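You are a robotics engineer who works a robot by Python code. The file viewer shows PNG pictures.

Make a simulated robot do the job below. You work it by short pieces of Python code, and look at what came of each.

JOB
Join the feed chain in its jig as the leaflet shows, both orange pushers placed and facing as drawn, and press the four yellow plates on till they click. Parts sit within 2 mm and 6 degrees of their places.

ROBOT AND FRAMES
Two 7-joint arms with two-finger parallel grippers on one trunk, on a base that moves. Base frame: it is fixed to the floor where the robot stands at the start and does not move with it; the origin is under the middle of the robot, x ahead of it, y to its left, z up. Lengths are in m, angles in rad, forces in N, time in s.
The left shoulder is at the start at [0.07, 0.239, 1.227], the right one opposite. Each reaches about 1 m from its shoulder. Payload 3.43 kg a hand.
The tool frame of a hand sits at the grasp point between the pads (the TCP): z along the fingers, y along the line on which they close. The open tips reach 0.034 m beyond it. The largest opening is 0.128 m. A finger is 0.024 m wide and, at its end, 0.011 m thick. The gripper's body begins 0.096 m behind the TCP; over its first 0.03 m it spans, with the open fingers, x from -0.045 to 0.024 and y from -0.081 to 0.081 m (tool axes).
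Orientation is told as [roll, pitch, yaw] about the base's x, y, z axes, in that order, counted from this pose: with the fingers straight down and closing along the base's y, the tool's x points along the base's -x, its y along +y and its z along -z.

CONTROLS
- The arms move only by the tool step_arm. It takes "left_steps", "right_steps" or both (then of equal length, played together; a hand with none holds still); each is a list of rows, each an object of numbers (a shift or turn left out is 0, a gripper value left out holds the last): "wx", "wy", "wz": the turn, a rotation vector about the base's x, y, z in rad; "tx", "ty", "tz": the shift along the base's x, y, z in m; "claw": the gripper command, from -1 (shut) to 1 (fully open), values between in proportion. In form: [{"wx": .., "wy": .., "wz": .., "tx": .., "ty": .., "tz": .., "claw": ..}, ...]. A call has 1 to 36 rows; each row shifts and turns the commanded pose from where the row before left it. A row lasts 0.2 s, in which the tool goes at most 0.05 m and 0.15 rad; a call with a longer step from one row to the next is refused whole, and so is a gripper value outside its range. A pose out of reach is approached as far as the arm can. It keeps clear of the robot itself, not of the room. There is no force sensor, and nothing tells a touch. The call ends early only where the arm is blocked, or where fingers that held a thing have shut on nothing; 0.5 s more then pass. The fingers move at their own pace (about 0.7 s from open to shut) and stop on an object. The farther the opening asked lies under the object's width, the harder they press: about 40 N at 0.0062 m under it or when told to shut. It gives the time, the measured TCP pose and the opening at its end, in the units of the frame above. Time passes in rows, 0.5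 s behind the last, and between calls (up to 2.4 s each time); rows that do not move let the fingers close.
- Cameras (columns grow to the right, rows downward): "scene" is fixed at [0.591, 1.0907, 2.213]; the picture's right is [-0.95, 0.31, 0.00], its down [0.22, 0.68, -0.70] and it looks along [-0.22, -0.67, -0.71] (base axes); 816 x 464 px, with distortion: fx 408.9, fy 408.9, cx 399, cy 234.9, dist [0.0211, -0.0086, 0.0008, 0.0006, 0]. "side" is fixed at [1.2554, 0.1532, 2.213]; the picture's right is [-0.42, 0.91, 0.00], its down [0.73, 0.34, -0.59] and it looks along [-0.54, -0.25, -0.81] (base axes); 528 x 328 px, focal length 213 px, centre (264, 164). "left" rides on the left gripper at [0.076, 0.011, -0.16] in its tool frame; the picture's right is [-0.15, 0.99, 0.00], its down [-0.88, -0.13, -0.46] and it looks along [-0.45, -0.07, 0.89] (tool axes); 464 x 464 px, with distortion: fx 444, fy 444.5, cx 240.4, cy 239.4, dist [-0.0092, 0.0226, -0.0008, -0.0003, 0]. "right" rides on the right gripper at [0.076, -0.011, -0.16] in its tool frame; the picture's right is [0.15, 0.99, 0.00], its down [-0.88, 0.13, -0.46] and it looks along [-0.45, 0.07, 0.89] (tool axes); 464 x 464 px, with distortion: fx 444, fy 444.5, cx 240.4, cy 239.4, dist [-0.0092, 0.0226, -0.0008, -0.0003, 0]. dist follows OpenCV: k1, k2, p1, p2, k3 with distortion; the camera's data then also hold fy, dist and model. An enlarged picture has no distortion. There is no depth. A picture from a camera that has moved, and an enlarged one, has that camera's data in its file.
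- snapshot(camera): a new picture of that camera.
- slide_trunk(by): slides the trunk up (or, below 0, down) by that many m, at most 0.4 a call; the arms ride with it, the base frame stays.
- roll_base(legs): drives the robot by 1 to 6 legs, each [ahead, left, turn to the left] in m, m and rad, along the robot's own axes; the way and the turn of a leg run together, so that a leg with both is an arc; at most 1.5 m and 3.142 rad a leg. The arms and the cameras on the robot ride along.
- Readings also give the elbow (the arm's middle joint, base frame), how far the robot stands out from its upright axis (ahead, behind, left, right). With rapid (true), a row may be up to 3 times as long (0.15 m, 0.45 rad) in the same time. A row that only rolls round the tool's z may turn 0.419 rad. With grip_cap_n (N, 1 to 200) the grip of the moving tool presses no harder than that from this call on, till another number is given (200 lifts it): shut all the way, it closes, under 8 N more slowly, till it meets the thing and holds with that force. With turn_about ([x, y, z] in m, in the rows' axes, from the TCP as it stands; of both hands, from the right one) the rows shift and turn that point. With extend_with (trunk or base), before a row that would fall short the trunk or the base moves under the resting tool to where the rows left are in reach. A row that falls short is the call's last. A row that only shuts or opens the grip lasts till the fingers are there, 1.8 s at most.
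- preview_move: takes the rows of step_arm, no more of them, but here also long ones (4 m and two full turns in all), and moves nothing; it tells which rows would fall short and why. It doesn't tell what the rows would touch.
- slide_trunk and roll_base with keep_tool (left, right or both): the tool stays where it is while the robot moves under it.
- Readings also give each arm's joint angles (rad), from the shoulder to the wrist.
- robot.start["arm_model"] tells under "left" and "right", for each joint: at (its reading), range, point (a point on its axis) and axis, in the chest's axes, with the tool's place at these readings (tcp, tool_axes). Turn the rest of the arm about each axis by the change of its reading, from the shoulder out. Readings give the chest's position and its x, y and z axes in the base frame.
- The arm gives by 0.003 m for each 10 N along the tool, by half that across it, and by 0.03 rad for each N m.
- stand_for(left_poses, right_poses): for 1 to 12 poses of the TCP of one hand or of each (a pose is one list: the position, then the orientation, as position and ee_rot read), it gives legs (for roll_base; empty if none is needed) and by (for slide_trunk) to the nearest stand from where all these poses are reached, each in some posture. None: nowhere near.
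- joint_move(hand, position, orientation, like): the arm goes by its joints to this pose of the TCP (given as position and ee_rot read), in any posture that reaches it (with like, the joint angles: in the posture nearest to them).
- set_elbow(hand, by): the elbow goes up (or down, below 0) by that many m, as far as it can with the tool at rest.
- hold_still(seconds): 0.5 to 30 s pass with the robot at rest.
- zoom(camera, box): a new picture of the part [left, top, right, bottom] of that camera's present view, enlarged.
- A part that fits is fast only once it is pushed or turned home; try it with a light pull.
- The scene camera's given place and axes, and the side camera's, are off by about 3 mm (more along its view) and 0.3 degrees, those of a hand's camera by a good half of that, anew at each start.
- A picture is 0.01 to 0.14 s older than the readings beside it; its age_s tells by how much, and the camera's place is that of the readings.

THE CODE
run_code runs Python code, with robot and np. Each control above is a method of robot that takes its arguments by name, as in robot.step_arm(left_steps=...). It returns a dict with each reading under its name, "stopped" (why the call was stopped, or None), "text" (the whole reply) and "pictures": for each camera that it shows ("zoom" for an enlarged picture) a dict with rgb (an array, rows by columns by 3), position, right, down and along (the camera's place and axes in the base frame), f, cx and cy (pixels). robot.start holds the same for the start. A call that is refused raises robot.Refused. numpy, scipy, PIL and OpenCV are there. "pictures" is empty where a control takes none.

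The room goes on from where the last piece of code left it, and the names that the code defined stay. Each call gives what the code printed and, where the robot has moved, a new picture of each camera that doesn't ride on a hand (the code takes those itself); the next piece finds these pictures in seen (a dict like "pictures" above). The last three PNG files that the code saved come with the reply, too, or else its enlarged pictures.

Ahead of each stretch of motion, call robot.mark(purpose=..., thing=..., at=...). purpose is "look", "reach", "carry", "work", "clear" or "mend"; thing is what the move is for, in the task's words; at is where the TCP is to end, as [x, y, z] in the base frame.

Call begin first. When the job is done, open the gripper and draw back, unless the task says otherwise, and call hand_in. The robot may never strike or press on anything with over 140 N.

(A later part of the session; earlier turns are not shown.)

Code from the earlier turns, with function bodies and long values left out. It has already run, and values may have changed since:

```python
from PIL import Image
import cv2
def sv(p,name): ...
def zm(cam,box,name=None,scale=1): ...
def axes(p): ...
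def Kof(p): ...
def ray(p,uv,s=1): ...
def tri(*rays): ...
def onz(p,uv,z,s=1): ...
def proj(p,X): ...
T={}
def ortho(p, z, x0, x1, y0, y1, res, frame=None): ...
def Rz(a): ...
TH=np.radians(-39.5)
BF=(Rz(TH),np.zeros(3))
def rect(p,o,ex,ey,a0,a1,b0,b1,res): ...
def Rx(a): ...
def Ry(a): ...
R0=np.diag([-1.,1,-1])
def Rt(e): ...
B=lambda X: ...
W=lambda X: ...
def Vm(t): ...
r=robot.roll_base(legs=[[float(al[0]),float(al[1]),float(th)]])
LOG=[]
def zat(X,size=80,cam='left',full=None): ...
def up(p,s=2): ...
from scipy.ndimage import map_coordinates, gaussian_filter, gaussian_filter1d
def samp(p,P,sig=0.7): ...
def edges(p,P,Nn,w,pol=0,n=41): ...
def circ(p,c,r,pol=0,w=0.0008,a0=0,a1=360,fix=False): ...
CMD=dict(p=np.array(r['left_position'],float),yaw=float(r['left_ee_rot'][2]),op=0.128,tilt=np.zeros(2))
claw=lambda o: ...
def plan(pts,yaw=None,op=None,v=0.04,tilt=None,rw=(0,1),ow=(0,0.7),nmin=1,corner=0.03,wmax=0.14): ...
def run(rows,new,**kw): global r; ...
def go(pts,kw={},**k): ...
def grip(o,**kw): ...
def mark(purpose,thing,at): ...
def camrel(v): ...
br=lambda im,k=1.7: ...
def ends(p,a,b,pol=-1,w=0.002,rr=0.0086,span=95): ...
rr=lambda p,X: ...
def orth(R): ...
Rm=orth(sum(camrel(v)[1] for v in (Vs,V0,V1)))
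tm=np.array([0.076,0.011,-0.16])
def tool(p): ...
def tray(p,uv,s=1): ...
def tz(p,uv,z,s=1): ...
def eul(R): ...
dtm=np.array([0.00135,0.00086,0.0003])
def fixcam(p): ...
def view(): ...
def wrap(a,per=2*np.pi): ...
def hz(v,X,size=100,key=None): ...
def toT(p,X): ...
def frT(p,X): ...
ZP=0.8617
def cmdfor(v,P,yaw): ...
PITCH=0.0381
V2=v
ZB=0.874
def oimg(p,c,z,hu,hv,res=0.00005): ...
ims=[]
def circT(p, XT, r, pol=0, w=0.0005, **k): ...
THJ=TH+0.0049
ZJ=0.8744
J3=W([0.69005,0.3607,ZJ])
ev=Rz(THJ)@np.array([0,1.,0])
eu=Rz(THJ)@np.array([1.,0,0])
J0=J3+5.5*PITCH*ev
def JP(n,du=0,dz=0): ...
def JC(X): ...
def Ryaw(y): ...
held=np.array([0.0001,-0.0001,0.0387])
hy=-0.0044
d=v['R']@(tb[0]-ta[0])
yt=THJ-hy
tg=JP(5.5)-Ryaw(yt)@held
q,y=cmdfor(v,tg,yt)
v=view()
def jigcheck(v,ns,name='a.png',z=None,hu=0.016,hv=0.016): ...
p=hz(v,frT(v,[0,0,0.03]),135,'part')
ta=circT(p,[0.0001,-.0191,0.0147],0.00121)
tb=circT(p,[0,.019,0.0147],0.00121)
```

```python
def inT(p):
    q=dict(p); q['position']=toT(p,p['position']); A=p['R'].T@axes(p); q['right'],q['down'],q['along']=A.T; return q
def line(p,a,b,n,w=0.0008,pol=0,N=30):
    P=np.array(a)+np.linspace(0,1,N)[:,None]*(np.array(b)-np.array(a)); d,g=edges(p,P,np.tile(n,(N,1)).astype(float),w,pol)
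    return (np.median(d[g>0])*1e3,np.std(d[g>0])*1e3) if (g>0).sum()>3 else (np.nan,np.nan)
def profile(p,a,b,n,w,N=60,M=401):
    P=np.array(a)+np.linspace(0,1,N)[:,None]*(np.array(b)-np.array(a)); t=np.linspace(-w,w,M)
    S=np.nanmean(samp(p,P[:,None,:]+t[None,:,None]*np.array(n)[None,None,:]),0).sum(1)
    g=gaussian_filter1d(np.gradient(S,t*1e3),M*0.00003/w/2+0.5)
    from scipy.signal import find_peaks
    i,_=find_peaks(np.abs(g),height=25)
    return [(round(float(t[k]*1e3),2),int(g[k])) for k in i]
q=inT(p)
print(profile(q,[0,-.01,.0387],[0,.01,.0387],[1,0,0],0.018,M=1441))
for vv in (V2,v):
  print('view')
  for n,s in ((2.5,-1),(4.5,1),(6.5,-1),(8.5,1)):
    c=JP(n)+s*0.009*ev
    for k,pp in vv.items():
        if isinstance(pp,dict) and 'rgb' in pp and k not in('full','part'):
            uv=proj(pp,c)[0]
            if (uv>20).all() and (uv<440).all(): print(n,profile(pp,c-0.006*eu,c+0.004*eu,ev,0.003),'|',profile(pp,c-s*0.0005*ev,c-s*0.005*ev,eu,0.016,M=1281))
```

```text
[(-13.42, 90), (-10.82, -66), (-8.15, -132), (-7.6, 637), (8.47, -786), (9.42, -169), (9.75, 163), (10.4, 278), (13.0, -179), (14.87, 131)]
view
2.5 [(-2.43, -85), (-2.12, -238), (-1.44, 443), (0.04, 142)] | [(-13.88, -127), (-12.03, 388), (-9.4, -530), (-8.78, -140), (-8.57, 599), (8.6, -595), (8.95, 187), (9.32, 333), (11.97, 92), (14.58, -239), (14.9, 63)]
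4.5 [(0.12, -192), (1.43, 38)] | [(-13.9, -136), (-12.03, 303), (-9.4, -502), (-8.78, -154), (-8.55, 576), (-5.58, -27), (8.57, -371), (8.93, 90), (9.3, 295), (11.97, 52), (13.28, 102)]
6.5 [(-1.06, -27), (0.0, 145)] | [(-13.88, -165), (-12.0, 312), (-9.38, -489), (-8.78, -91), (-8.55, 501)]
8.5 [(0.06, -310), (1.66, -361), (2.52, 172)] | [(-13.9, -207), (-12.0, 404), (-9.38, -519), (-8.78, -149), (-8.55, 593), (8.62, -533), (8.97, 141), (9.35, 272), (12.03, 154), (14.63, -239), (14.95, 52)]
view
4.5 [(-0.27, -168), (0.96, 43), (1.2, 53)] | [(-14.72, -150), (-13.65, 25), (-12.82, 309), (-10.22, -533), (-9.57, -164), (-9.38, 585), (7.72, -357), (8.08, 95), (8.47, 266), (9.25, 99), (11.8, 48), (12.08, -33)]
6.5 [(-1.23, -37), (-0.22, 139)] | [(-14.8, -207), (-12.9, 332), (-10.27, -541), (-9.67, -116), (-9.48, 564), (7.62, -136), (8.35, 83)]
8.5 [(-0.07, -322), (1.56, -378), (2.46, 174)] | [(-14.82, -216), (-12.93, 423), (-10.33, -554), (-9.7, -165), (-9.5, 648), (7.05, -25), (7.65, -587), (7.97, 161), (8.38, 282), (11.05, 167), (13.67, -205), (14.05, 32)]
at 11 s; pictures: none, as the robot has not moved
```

```python
mark('clear','the first pin plate',v['P']+[0,0,0.04])
grip(0.058)
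v=view()
p=hz(v,frT(v,[0,0,0.03]),140,'part'); Image.fromarray(br(up(p),1.2)).save('b.png')
q=inT(p)
ta=circ(q,[0.0001,-.0191,0.0147],0.00121,0,0.0006); tb=circ(q,[0,.019,0.0147],0.00121,0,0.0006); print(ta,tb,np.linalg.norm(ta[0]-tb[0]))
a,b,e=ends(q,np.array([0,-.019,.0395]),np.array([0,.019,.0395]),span=80,w=0.001); print(a*1e3,b*1e3,e,np.linalg.norm(a-b))
print(profile(q,[0,-.01,.0387],[0,.01,.0387],[1,0,0],0.018,M=1441))
```

```text
t 11.2 rows 1 stopped None | pos [ 0.7633 -0.1623  0.9134] pos-cmd mm [-0.9  0.7  1.6] rot [0.0, 0.004, -0.685] cmd yaw -0.679 open 0.0574 
   q [1.377, 0.808, -1.541, 2.138, -1.744, 1.55, -1.55] chest [0.3066, 0.1193, 1.2247]
view 6 tcp [ 0.764  -0.1635  0.9128] bench [0.6935 0.3598 0.9128] -cmd [-0.15 -0.53  1.04] yaw-cmd -0.0036 tilt fix [-0.0031 -0.0017]
(array([ 0.0005, -0.0187,  0.0147]), np.float64(0.0014332164150394511), 0.04760477563183076) (array([0.0004, 0.0192, 0.0147]), np.float64(0.0014173371956152081), 0.06830414600696161) 0.03790367383031063
[  0.8463 -18.8153  39.5   ] [ 0.7074 19.3569 39.5   ] 0.03492151953313812 0.03817237284725257
[(-12.85, 112), (-10.22, -85), (-7.55, -166), (-7.0, 731), (9.2, -809), (10.12, -172), (10.45, 166), (11.1, 283), (13.72, -194), (15.57, 130)]
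at 11 s; pictures: scene, side, b.png
```

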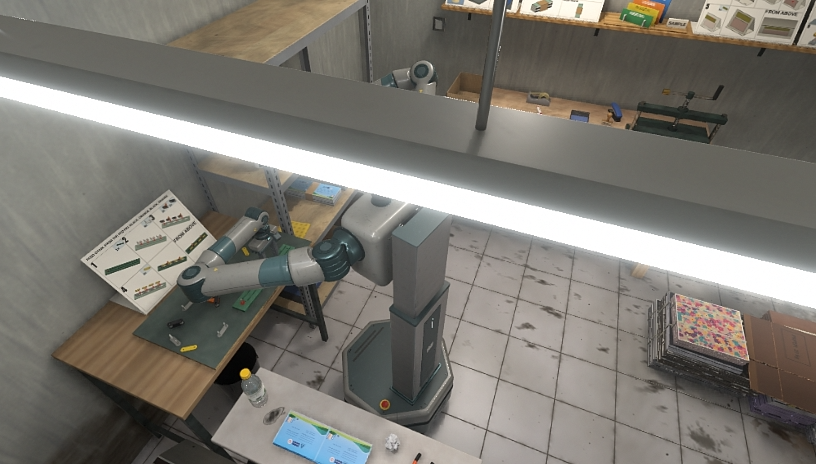

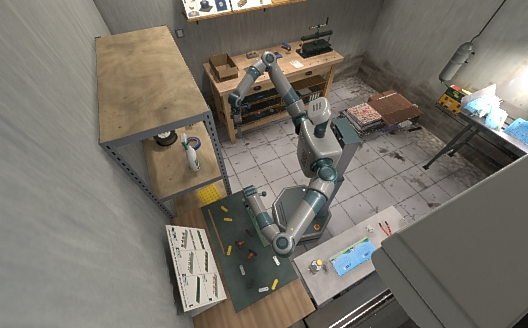

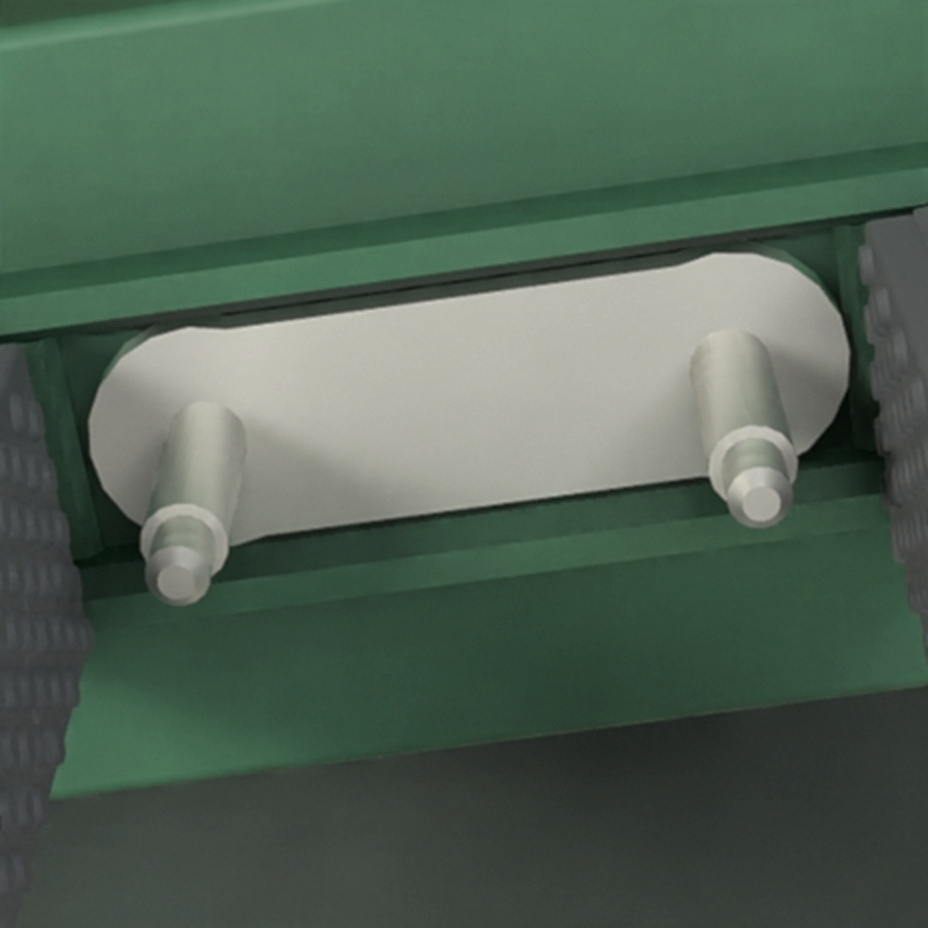

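```python
OFF=np.array([-0.0005,0.0014,0.0008]); tmt=tm+dtm
def setcam(p,P,R):
    p['P']=P;p['R']=R;p['position']=P+R@tmt; p['right'],p['down'],p['along']=(R@Rm).T; return p
def view():
    f=robot.snapshot(camera='left')['pictures']['left']; Pc,Rc=tool(f)
    R=orth(Rc+Rt(r['left_ee_rot'])); P=CMD['p']+OFF
    v=dict(r=r,full=setcam(f,P,R),cmd={k:np.copy(x) for k,x in CMD.items()},P=P,R=R,Pc=Pc,Rc=Rc); LOG.append(v)
    v['yaw']=CMD['yaw']+wrap(eul(R)[2]-CMD['yaw']); v['tilt']=np.cross(R[:,2],[0,0,-1.])[:2]
    print('view',len(LOG)-1,'bench',B(P),'cam-est',((Pc-P)*1e3).round(1),'read-est',((np.array(r['left_position'])-P)*1e3).round(1),'yaw-cmd %.4f'%(v['yaw']-CMD['yaw']),'tilt fix',v['tilt'])
    return v
def hz(v,X,size=100,key=None):
    p=setcam(zat(X,size,'left',v['full']),v['P'],v['R']); v[key or 'z%d'%len(v)]=p; return p
def guess(k):
    a,b=T[k+'a'],T[k+'b']; c=(a+b)/2; vv=B(c)[1]; f=(vv-0.357)/(0.566-0.357)
    c=c+np.r_[(1-f)*np.array([0.008,0.0027])+f*np.array([0.0065,0.0007]),0]
    return c,TH+wrap(np.arctan2(*(b-a)[1::-1])-np.pi/2-TH,np.pi)
ZP=0.8622
c,ang=guess('P3'); hov=np.r_[c[:2],0.931]-OFF
mark('reach','the second pin plate',np.r_[c[:2],0.902])
go([CMD['p']+[0,0,0.045],hov+[0,0,0.022],hov],yaw=ang,v=0.048,rw=(0.2,0.95),corner=0.022)
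v=view(); p=hz(v,np.r_[c[:2],0.868],130,'part'); Image.fromarray(np.hstack([up(v['full']),up(p)])).save('a.png')
```

```text
t 15.4 rows 14 stopped None | pos [0.9719 0.0981 0.9295] pos-cmd mm [-0.6  0.2 -0.7] rot [-0.005, -0.004, -0.62] cmd yaw -0.620 open 0.0574 
   q [1.34, 1.569, -1.506, 2.091, -1.653, 1.422, -2.288] chest [0.308, 0.1205, 1.224]
view 7 bench [0.6869 0.6949 0.931 ] cam-est [-0.4 -1.7 -0.8] read-est [-0.1 -1.2 -1.5] yaw-cmd 0.0013 tilt fix [ 0.0056 -0.0012]
at 15 s; pictures: scene, side, a.png
```

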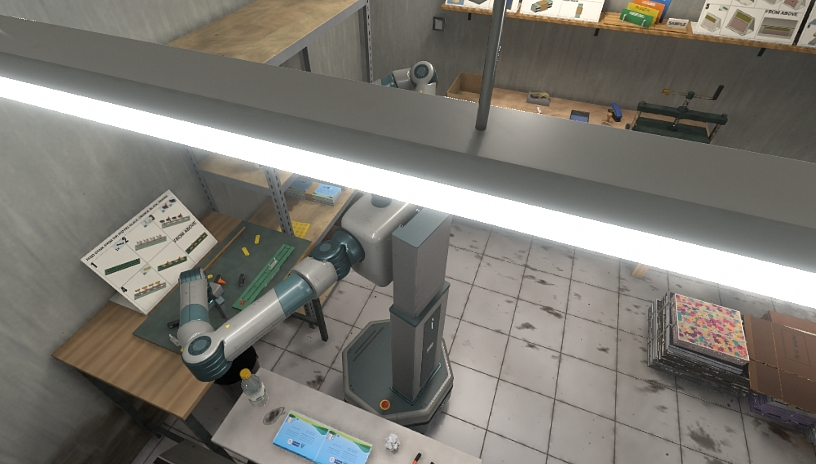

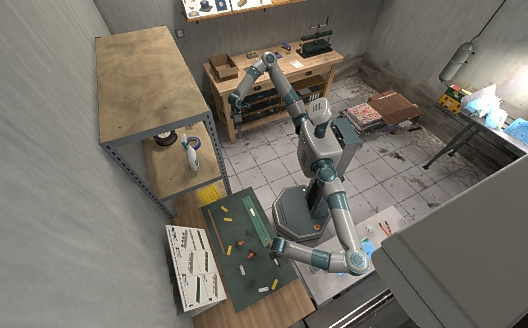

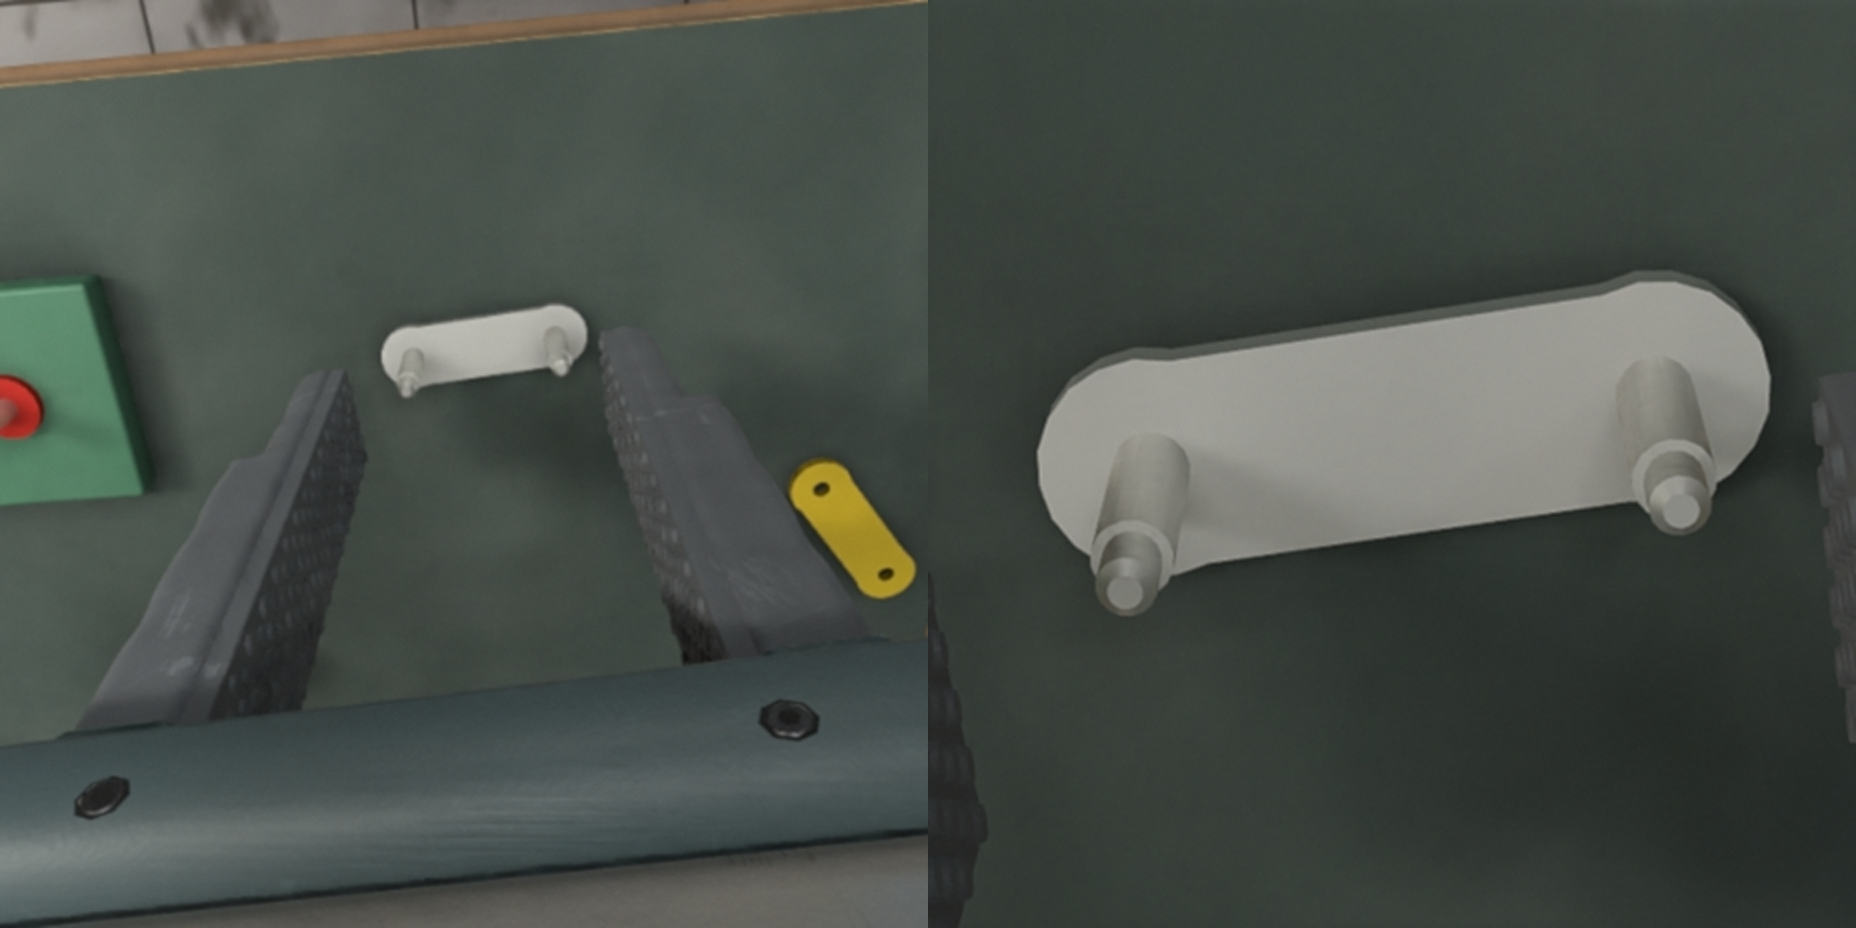

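```python
def pair(p,a,b,L=PITCH):
    o=p['position']; s=L/np.linalg.norm(a-b); return o+(a-o)*s,o+(b-o)*s
def ringsearch(p,c,r,W_=0.004,pol=0,a0=0,a1=360,step=0.0001):
    g=np.arange(-W_,W_+1e-9,step); X,Y=np.meshgrid(g,g); C=np.array(c)+np.c_[X.ravel(),Y.ravel(),0*X.ravel()]
    a=np.radians(np.linspace(a0,a1,28,endpoint=False)); Nn=np.c_[np.cos(a),np.sin(a),0*a]
    d=np.nan_to_num((samp(p,C[:,None]+(r+0.00013)*Nn)-samp(p,C[:,None]+(r-0.00013)*Nn)).sum(2))
    s=np.sqrt(np.clip(np.abs(d) if pol==0 else pol*d,0,40)).sum(1); return C[s.argmax()]
def tip(p,c,W_=0.002,pol=0):
    c=ringsearch(p,c,0.00121,W_,pol); return circ(p,c,0.00121,pol,0.00025)
ta=tip(p,onz(p,(1125-928,592),ZP+.024,2),0.0005); tb=tip(p,onz(p,(1680-928,510),ZP+.024,2),0.0005); print(ta[1:],tb[1:])
A_,B_=pair(p,ta[0],tb[0]); print(A_,B_)
a,b,e=ends(p,A_-[0,0,.024],B_-[0,0,.024],span=75,w=0.001); a,b=pair(p,a,b); print(a,b,e)
def yawof(a,b,ref): return ref+wrap(np.arctan2(*(b-a)[1::-1])-np.pi/2-ref,np.pi)
def pickpin(v,A_,B_):
    c=(A_+B_)/2; q,y=cmdfor(v,c+[0,0,0.0155],yawof(A_,B_,v['yaw'])); print('move',(q-CMD['p'])*1e3,y-CMD['yaw'])
    assert np.linalg.norm((q-CMD['p'])[:2])<0.008 and abs(q[2]-0.902)<0.004
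    go([q+[0,0,0.018],q],yaw=y,v=0.015,tilt=CMD['tilt']+v['tilt']*0.7)
    grip(0,grip_cap_n=25); assert 0.04<r['left_opening']<0.046
def carrypin(n,name):
    tg=JP(n,dz=0.040); mark('carry',name,tg); q=tg+[0,0,0.014]-OFF
    go([CMD['p']+[0,0,0.056],q+[0,0,0.03],q],yaw=THJ,v=0.048,rw=(0.12,0.92),corner=0.022)
    v=view(); jigcheck(v,[n-1,n+1,n+3 if n<6 else n-3])
    p=hz(v,frT(v,[0,0,0.03]),135,'part'); q=inT(p)
    ta=tip(q,[0,-.019,0.0155]); tb=tip(q,[0,.019,0.0155]); a,b=pair(q,ta[0],tb[0]); print('held',a*1e3,b*1e3,ta[1:],tb[1:]); v['held']=(a,b)
    Image.fromarray(np.hstack([up(v['full']),up(p)])).save('b.png')
    return v
pickpin(v,A_,B_)
v=carrypin(1.5,'the second pin plate into the jig')
```

```text
(np.float64(0.0012203818668674185), 0.01516989024101819) (np.float64(0.0012335767864468025), 0.021446897497092665)
[0.9607 0.085  0.8891] [0.9825 0.1162 0.8891]
[0.9611 0.0846 0.8626] [0.9829 0.1158 0.8626] 0.03487683723669803
move [ -0.3976   1.3873 -26.3693] 0.008123997472238909
t 16.3 rows 2 stopped None | pos [0.9734 0.0995 0.9057] pos-cmd mm [1.3 0.3 1.9] rot [0.003, 0.002, -0.613] cmd yaw -0.612 open 0.0574 
   q [1.299, 1.559, -1.532, 2.08, -1.693, 1.37, -2.272] chest [0.308, 0.1205, 1.224]
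t 17.7 rows 1 stopped None | pos [0.9737 0.0995 0.9054] pos-cmd mm [1.6 0.3 1.6] rot [0.002, 0.005, -0.612] cmd yaw -0.612 open 0.0427 
   q [1.297, 1.557, -1.532, 2.075, -1.688, 1.37, -2.276] chest [0.308, 0.1205, 1.224]
t 20.6 rows 9 stopped None | pos [ 0.8598 -0.0428  0.928 ] pos-cmd mm [1.  1.1 0.4] rot [0.003, 0.001, -0.688] cmd yaw -0.685 open 0.0427 
   q [1.367, 1.189, -1.511, 2.222, -1.712, 1.515, -1.847] chest [0.3076, 0.1197, 1.2267]
view 8 bench [0.6893 0.5131 0.9284] cam-est [ 0.8 -0.9 -0.3] read-est [ 1.5 -0.3 -0.4] yaw-cmd -0.0019 tilt fix [-0.0038 -0.0005]
held [  0.3165 -19.1539  16.6193] [ 0.2711 18.9461 16.6193] (np.float64(0.0012005160345581966), 0.02099859630997713) (np.float64(0.0012013469881038735), 0.01913673357612189)
at 21 s; pictures: scene, side, a.png, b.png
```

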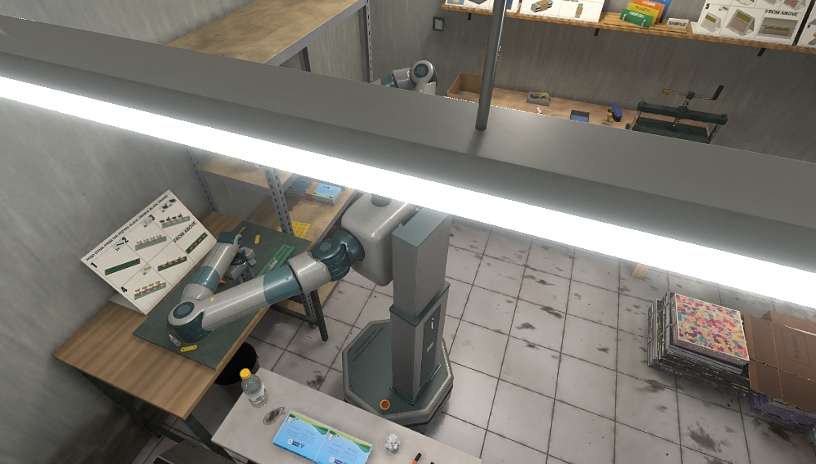

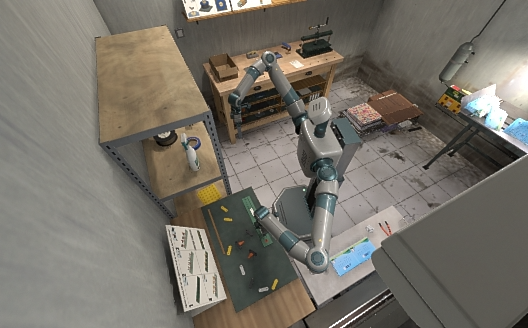

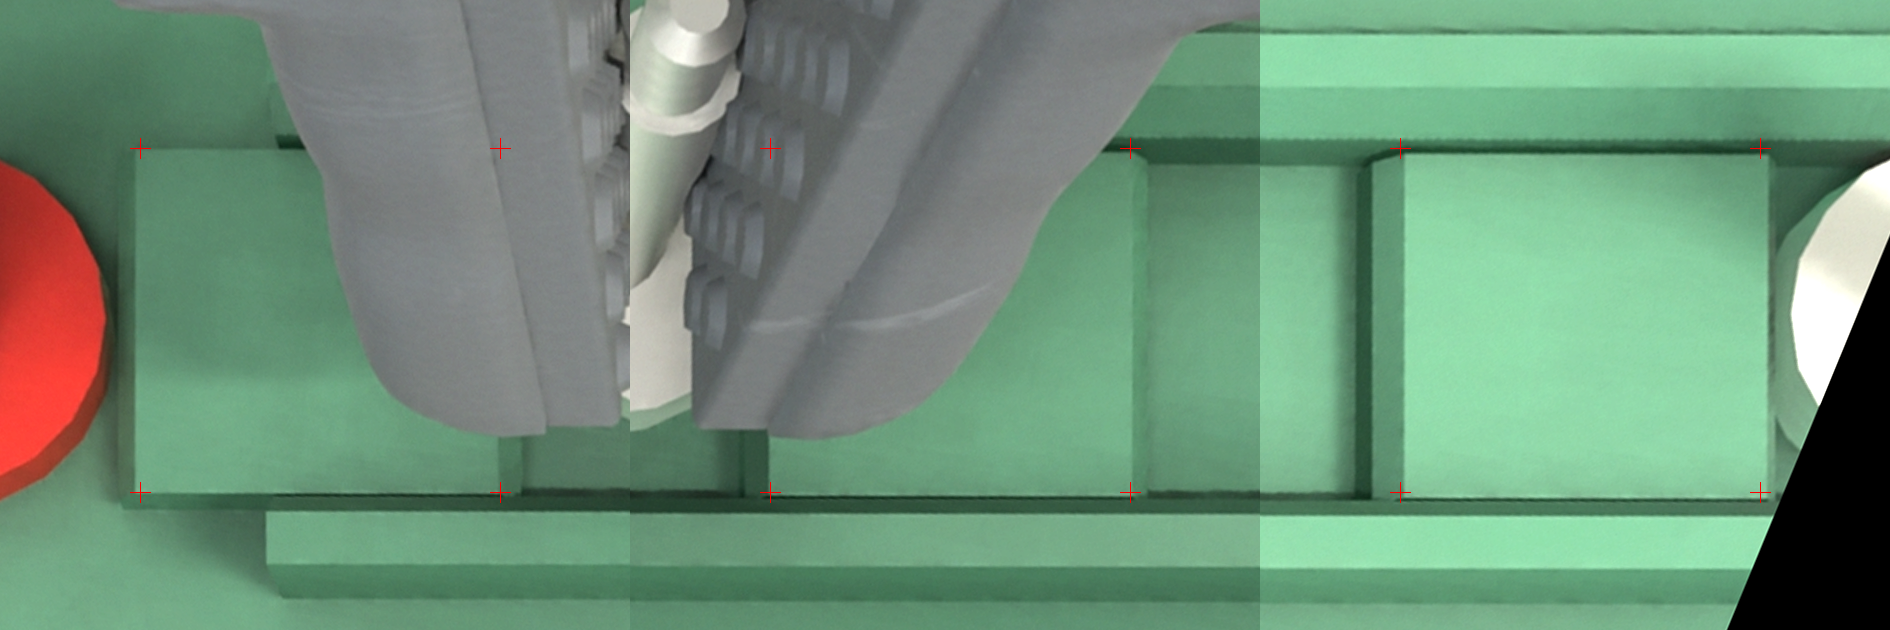

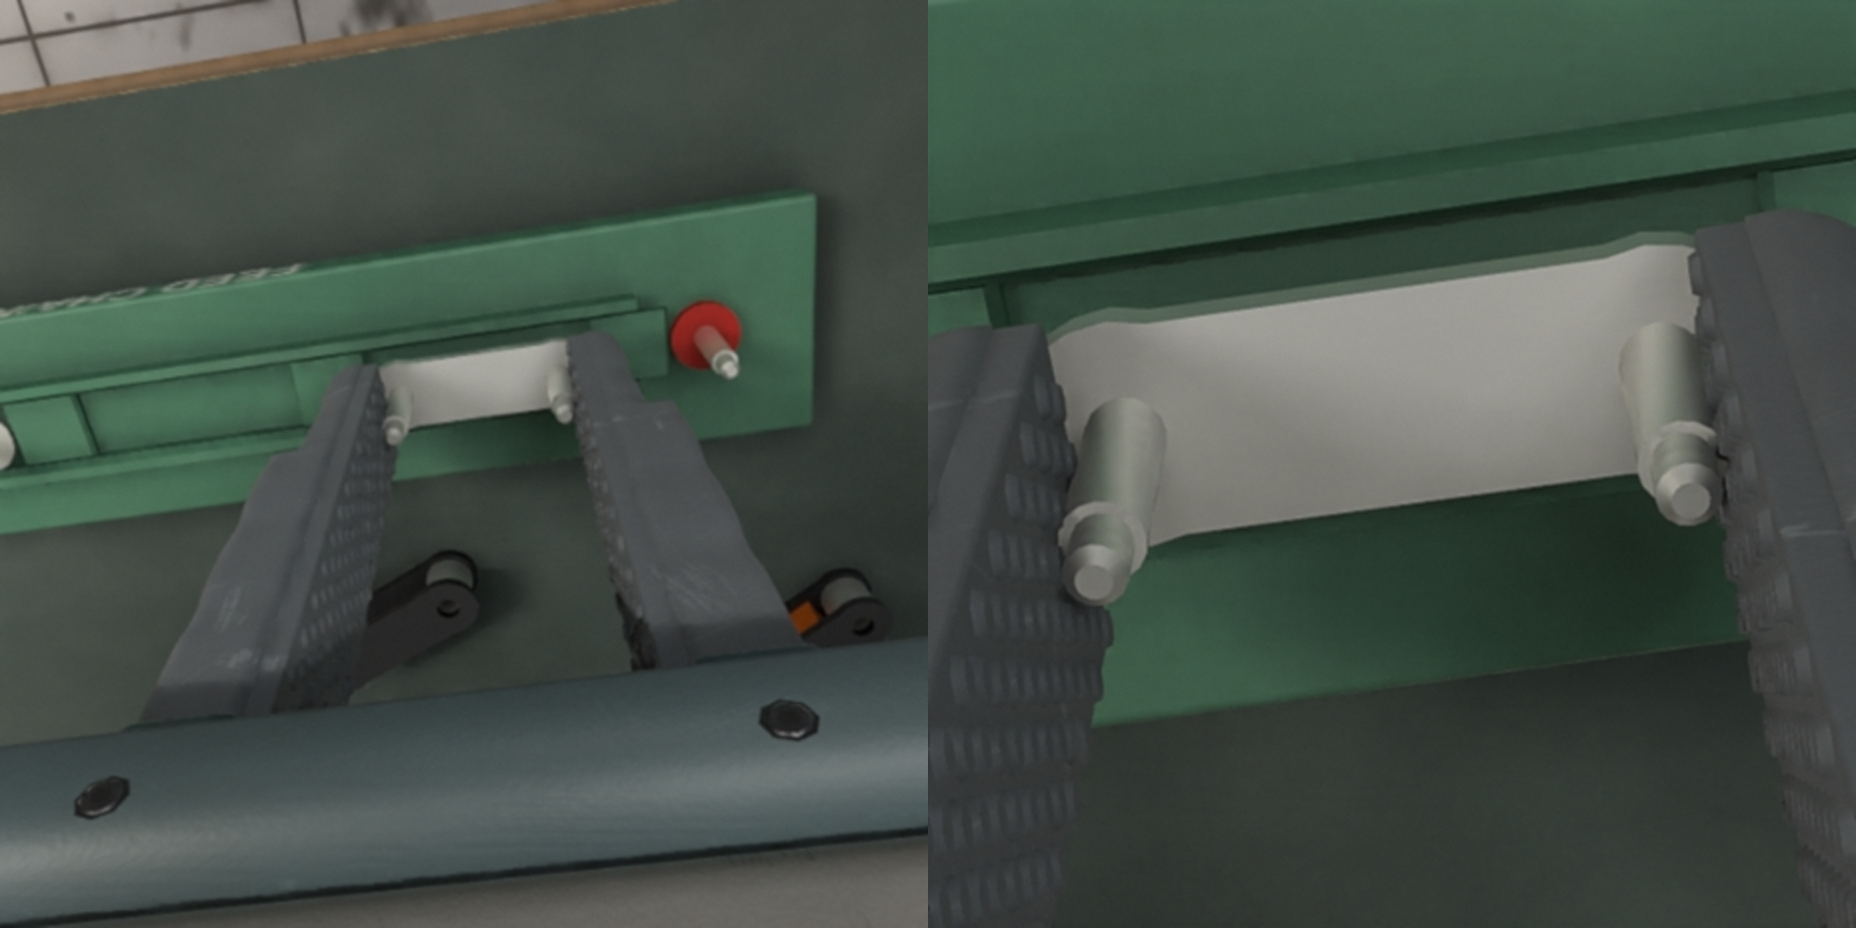

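```python
PH=0.0247
def placepin(v,n,du,dv,dz,dyaw=0):
    a,b=v['held']; held=(a+b)/2+[0,0,PH]; d=v['R']@(b-a); hy=wrap(np.arctan2(d[1],d[0])-np.pi/2-v['yaw'])
    yt=THJ+dyaw-hy; tg=JP(n,du,dz+0.0003)+dv*ev-Ryaw(yt)@held
    q,y=cmdfor(v,tg,yt); print('move',B(q-CMD['p'])*1e3,y-CMD['yaw'])
    go([q+[0,0,0.007],q],yaw=y,v=0.006,tilt=CMD['tilt']+v['tilt']*0.6,rw=(0,0.6))
def release(o,name):
    mark('clear',name,CMD['p']+OFF+[0,0,0.04]); grip(o)
    v=view(); p=hz(v,frT(v,[0,0,0.034]),150,'part'); Image.fromarray(br(up(p),1.2)).save('a.png'); return v
placepin(v,1.5,-0.0004,0.0001,0.0007,-0.0016)
v=release(0.058,'the second pin plate')
print(profile(inT(v['part']),[0,-.01,.0413],[0,.01,.0413],[1,0,0],0.018,M=1441))
```

```text
move [ -0.1071   0.2032 -11.6807] 0.0015462534898829094
t 21.5 rows 2 stopped None | pos [ 0.8596 -0.0426  0.9173] pos-cmd mm [0.8 1.1 1.4] rot [0.002, 0.003, -0.688] cmd yaw -0.683 open 0.0427 
   q [1.346, 1.189, -1.52, 2.217, -1.735, 1.496, -1.85] chest [0.3074, 0.1197, 1.2267]
t 22.1 rows 1 stopped None | pos [ 0.8587 -0.0425  0.9169] pos-cmd mm [-0.1  1.2  1. ] rot [0.0, 0.004, -0.688] cmd yaw -0.683 open 0.0584 
   q [1.344, 1.192, -1.52, 2.218, -1.735, 1.494, -1.852] chest [0.3076, 0.12, 1.2267]
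view 9 bench [0.6892 0.5133 0.9167] cam-est [ 0.2  0.8 -0.6] read-est [ 0.4 -0.2  0.2] yaw-cmd -0.0038 tilt fix [-0.0022 -0.0028]
[(-15.1, 65), (-12.5, -36), (-9.82, -171), (-9.28, -29), (-8.32, 691), (7.85, -845), (8.27, 63), (8.82, 201), (11.45, -152), (13.32, 104)]
at 22 s; pictures: scene, side, a.png
```

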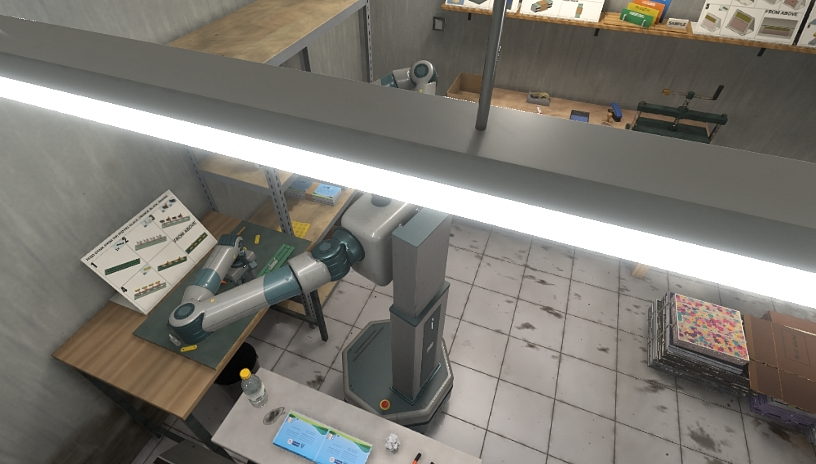

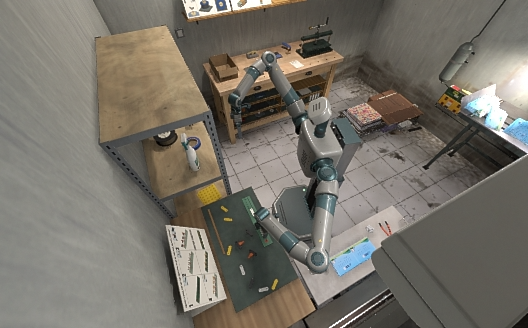

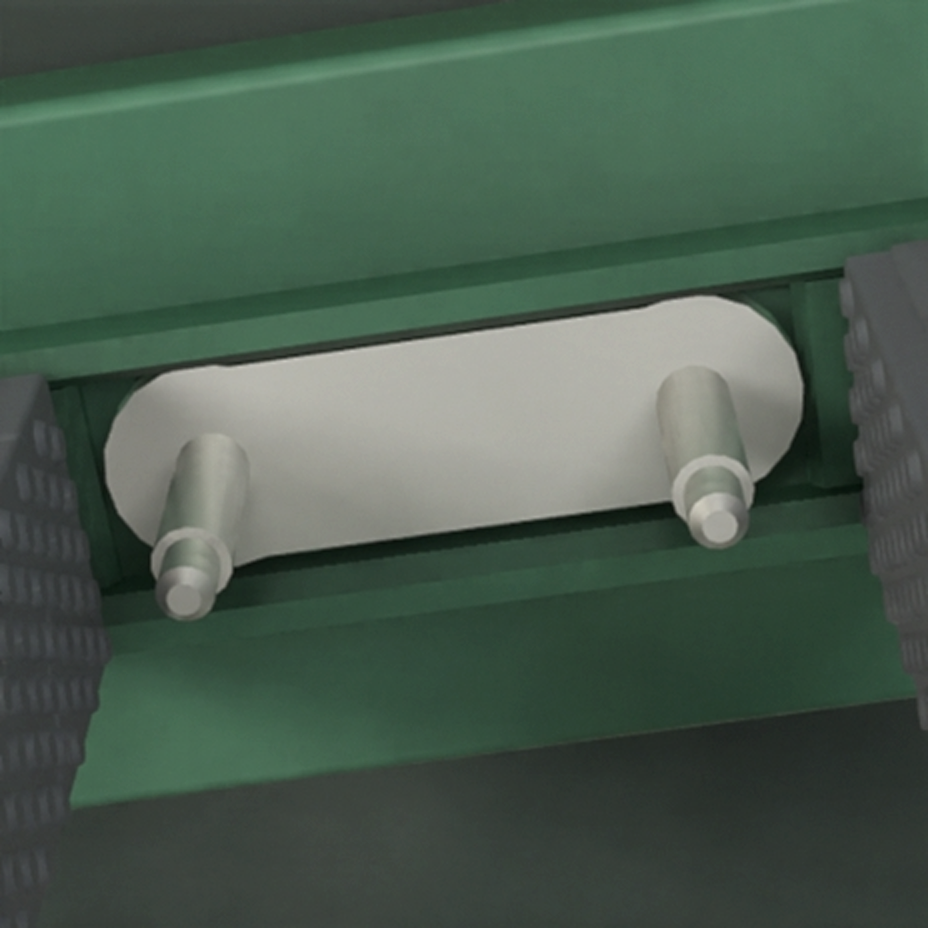

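```python
def reachpin(k,name):
    c,ang=guess(k); hov=np.r_[c[:2],0.932]-OFF
    mark('reach',name,np.r_[c[:2],0.903])
    go([CMD['p']+[0,0,0.045],hov+[0,0,0.022],hov],yaw=ang,v=0.048,rw=(0.2,0.95),corner=0.022)
    v=view(); p=hz(v,np.r_[c[:2],0.868],130,'part')
    d=Rz(ang)@np.array([0,PITCH/2,0]); c=np.r_[c[:2],0.8885]
    ta=tip(p,c-d,0.004); tb=tip(p,c+d,0.004); A_,B_=pair(p,ta[0],tb[0]); print(ta[1:],tb[1:],A_,B_)
    im=up(p).copy()
    for X in (A_,B_):
        uv=(proj(p,X)[0]+.5)*2-.5; cv2.drawMarker(im,(int(round(uv[0])),int(round(uv[1]))),(255,0,0),cv2.MARKER_CROSS,14,1)
    Image.fromarray(np.hstack([up(v['full']),im])).save('a.png'); return v,A_,B_
v,A_,B_=reachpin('P2','the third pin plate')
```

```text
t 25.2 rows 11 stopped None | pos [ 1.1    -0.057   0.9323] pos-cmd mm [-0.4  4.1  1.1] rot [-0.001, -0.002, -0.698] cmd yaw -0.696 open 0.0584 
   q [1.41, 1.134, -1.482, 1.45, -1.632, 1.503, -2.578] chest [0.3069, 0.1189, 1.2246]
view 10 bench [0.8867 0.6536 0.932 ] cam-est [1.9 1.6 0.3] read-est [0.1 2.7 0.3] yaw-cmd -0.0014 tilt fix [ 0.002  -0.0001]
(np.float64(0.0011978151055416259), 0.02750348143822274) (np.float64(0.0012063240186324035), 0.016517352467872212) [ 1.0871 -0.0754  0.8883] [ 1.1117 -0.0463  0.8883]
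at 25 s; pictures: scene, side, a.png
```

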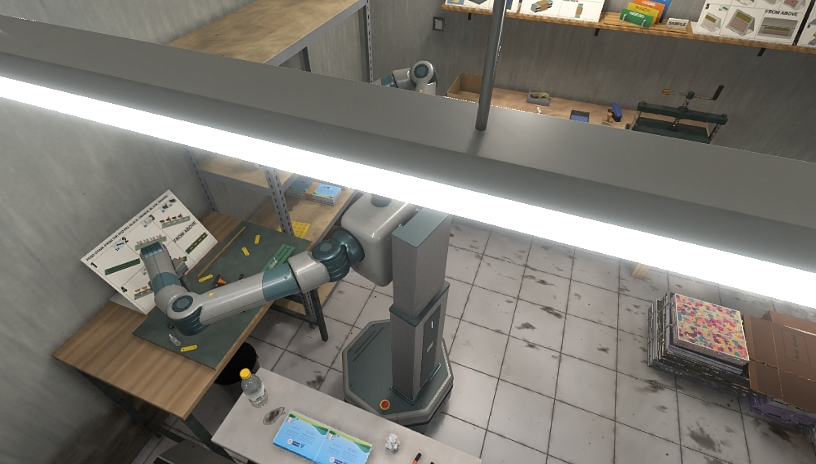

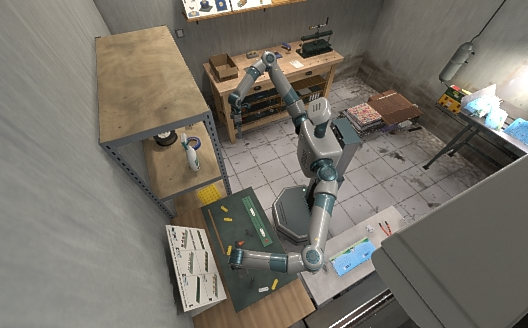

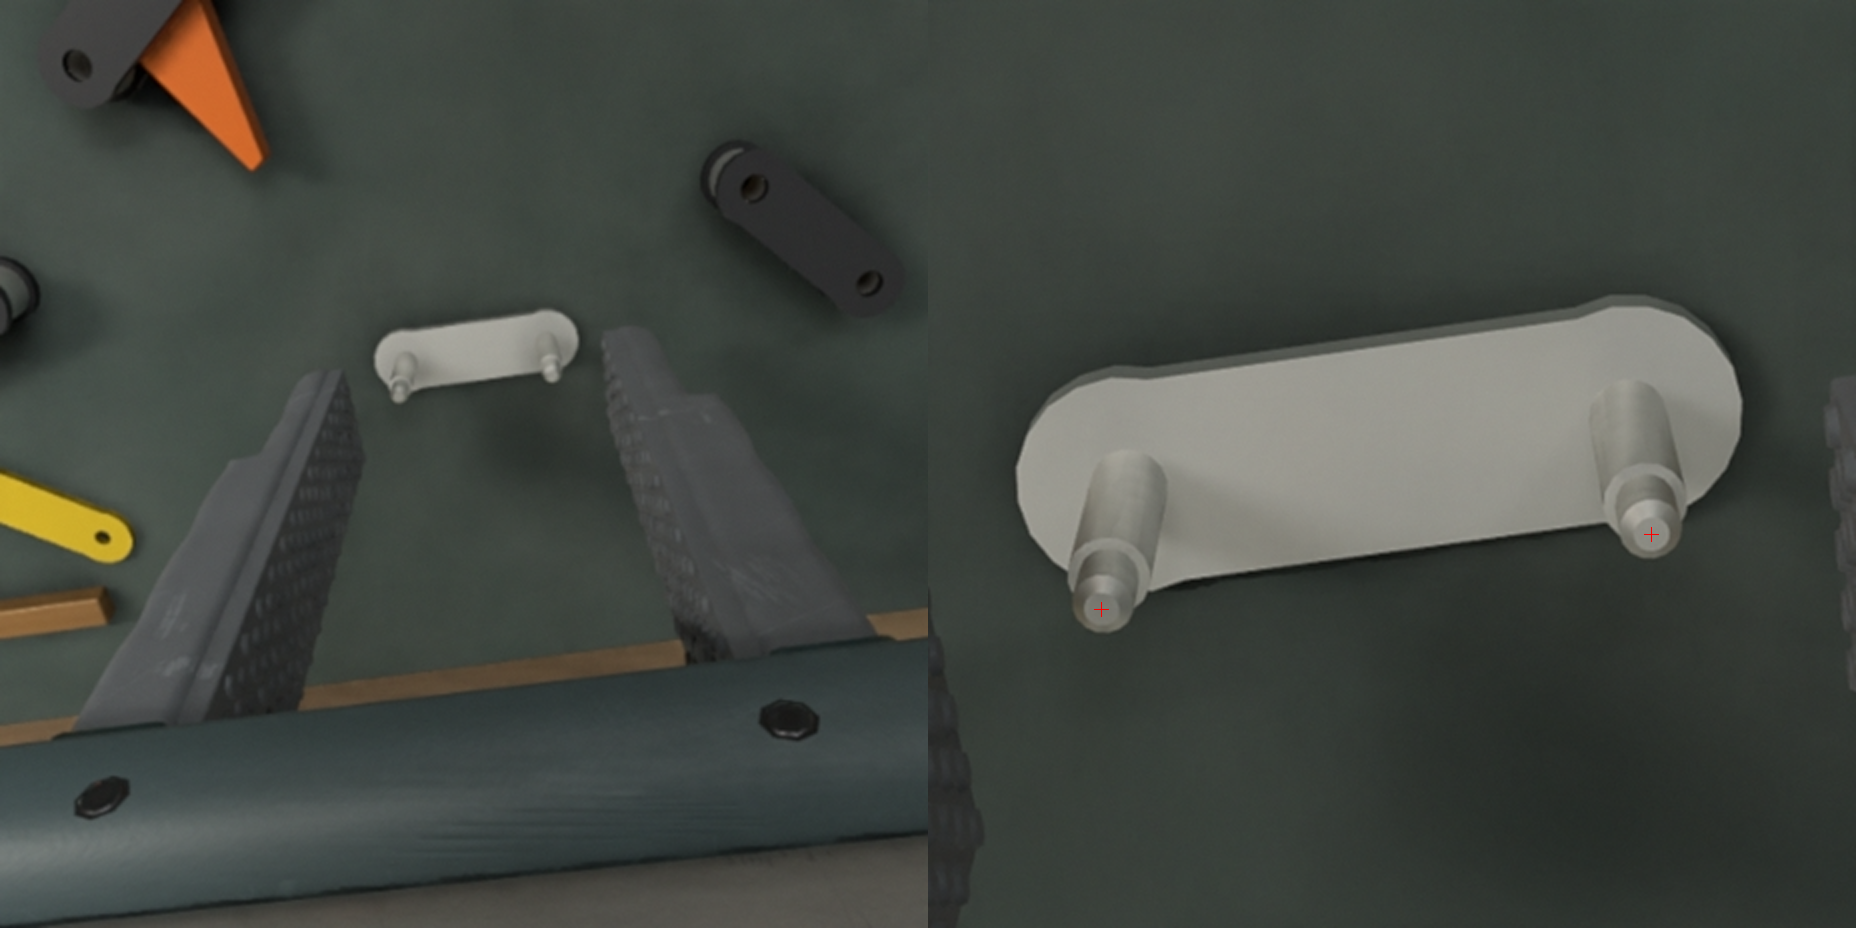

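```python
v['O2']=setcam(zm('left',[10,0,150,140]),v['P'],v['R']); v['B2']=setcam(zm('left',[340,55,460,175]),v['P'],v['R']); VP2=v
pickpin(v,A_,B_)
v=carrypin(3.5,'the third pin plate into the jig')
```

```text
move [ -0.5027  -1.2011 -28.1841] -0.0034506559849005747
t 26.1 rows 2 stopped None | pos [ 1.0997 -0.0593  0.9031] pos-cmd mm [-0.2  3.   0.1] rot [-0.001, -0.001, -0.698] cmd yaw -0.699 open 0.0584 
   q [1.365, 1.122, -1.489, 1.44, -1.646, 1.45, -2.576] chest [0.3072, 0.1188, 1.2246]
t 27.1 rows 1 stopped None | pos [ 1.0996 -0.0588  0.903 ] pos-cmd mm [-0.3  3.5 -0. ] rot [-0.002, 0.001, -0.697] cmd yaw -0.699 open 0.0426 
   q [1.363, 1.122, -1.489, 1.436, -1.644, 1.452, -2.578] chest [0.3067, 0.1189, 1.2246]
t 30.9 rows 13 stopped None | pos [ 0.8116 -0.1025  0.9304] pos-cmd mm [1.  0.5 2.8] rot [0.002, 0.002, -0.689] cmd yaw -0.685 open 0.0426 
   q [1.381, 1.0, -1.513, 2.204, -1.714, 1.548, -1.679] chest [0.3073, 0.1192, 1.226]
view 11 bench [0.6897 0.4369 0.9284] cam-est [ 0.4 -1.1  1.2] read-est [ 1.5 -0.9  2. ] yaw-cmd -0.0038 tilt fix [-0.0028 -0.0015]
held [ -0.7709 -19.0905  14.5136] [-0.9038 19.0092 14.5136] (np.float64(0.0012022281063978825), 0.018038873520454704) (np.float64(0.0012120598908194893), 0.01409439648898999)
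at 31 s; pictures: scene, side, a.png, b.png
```

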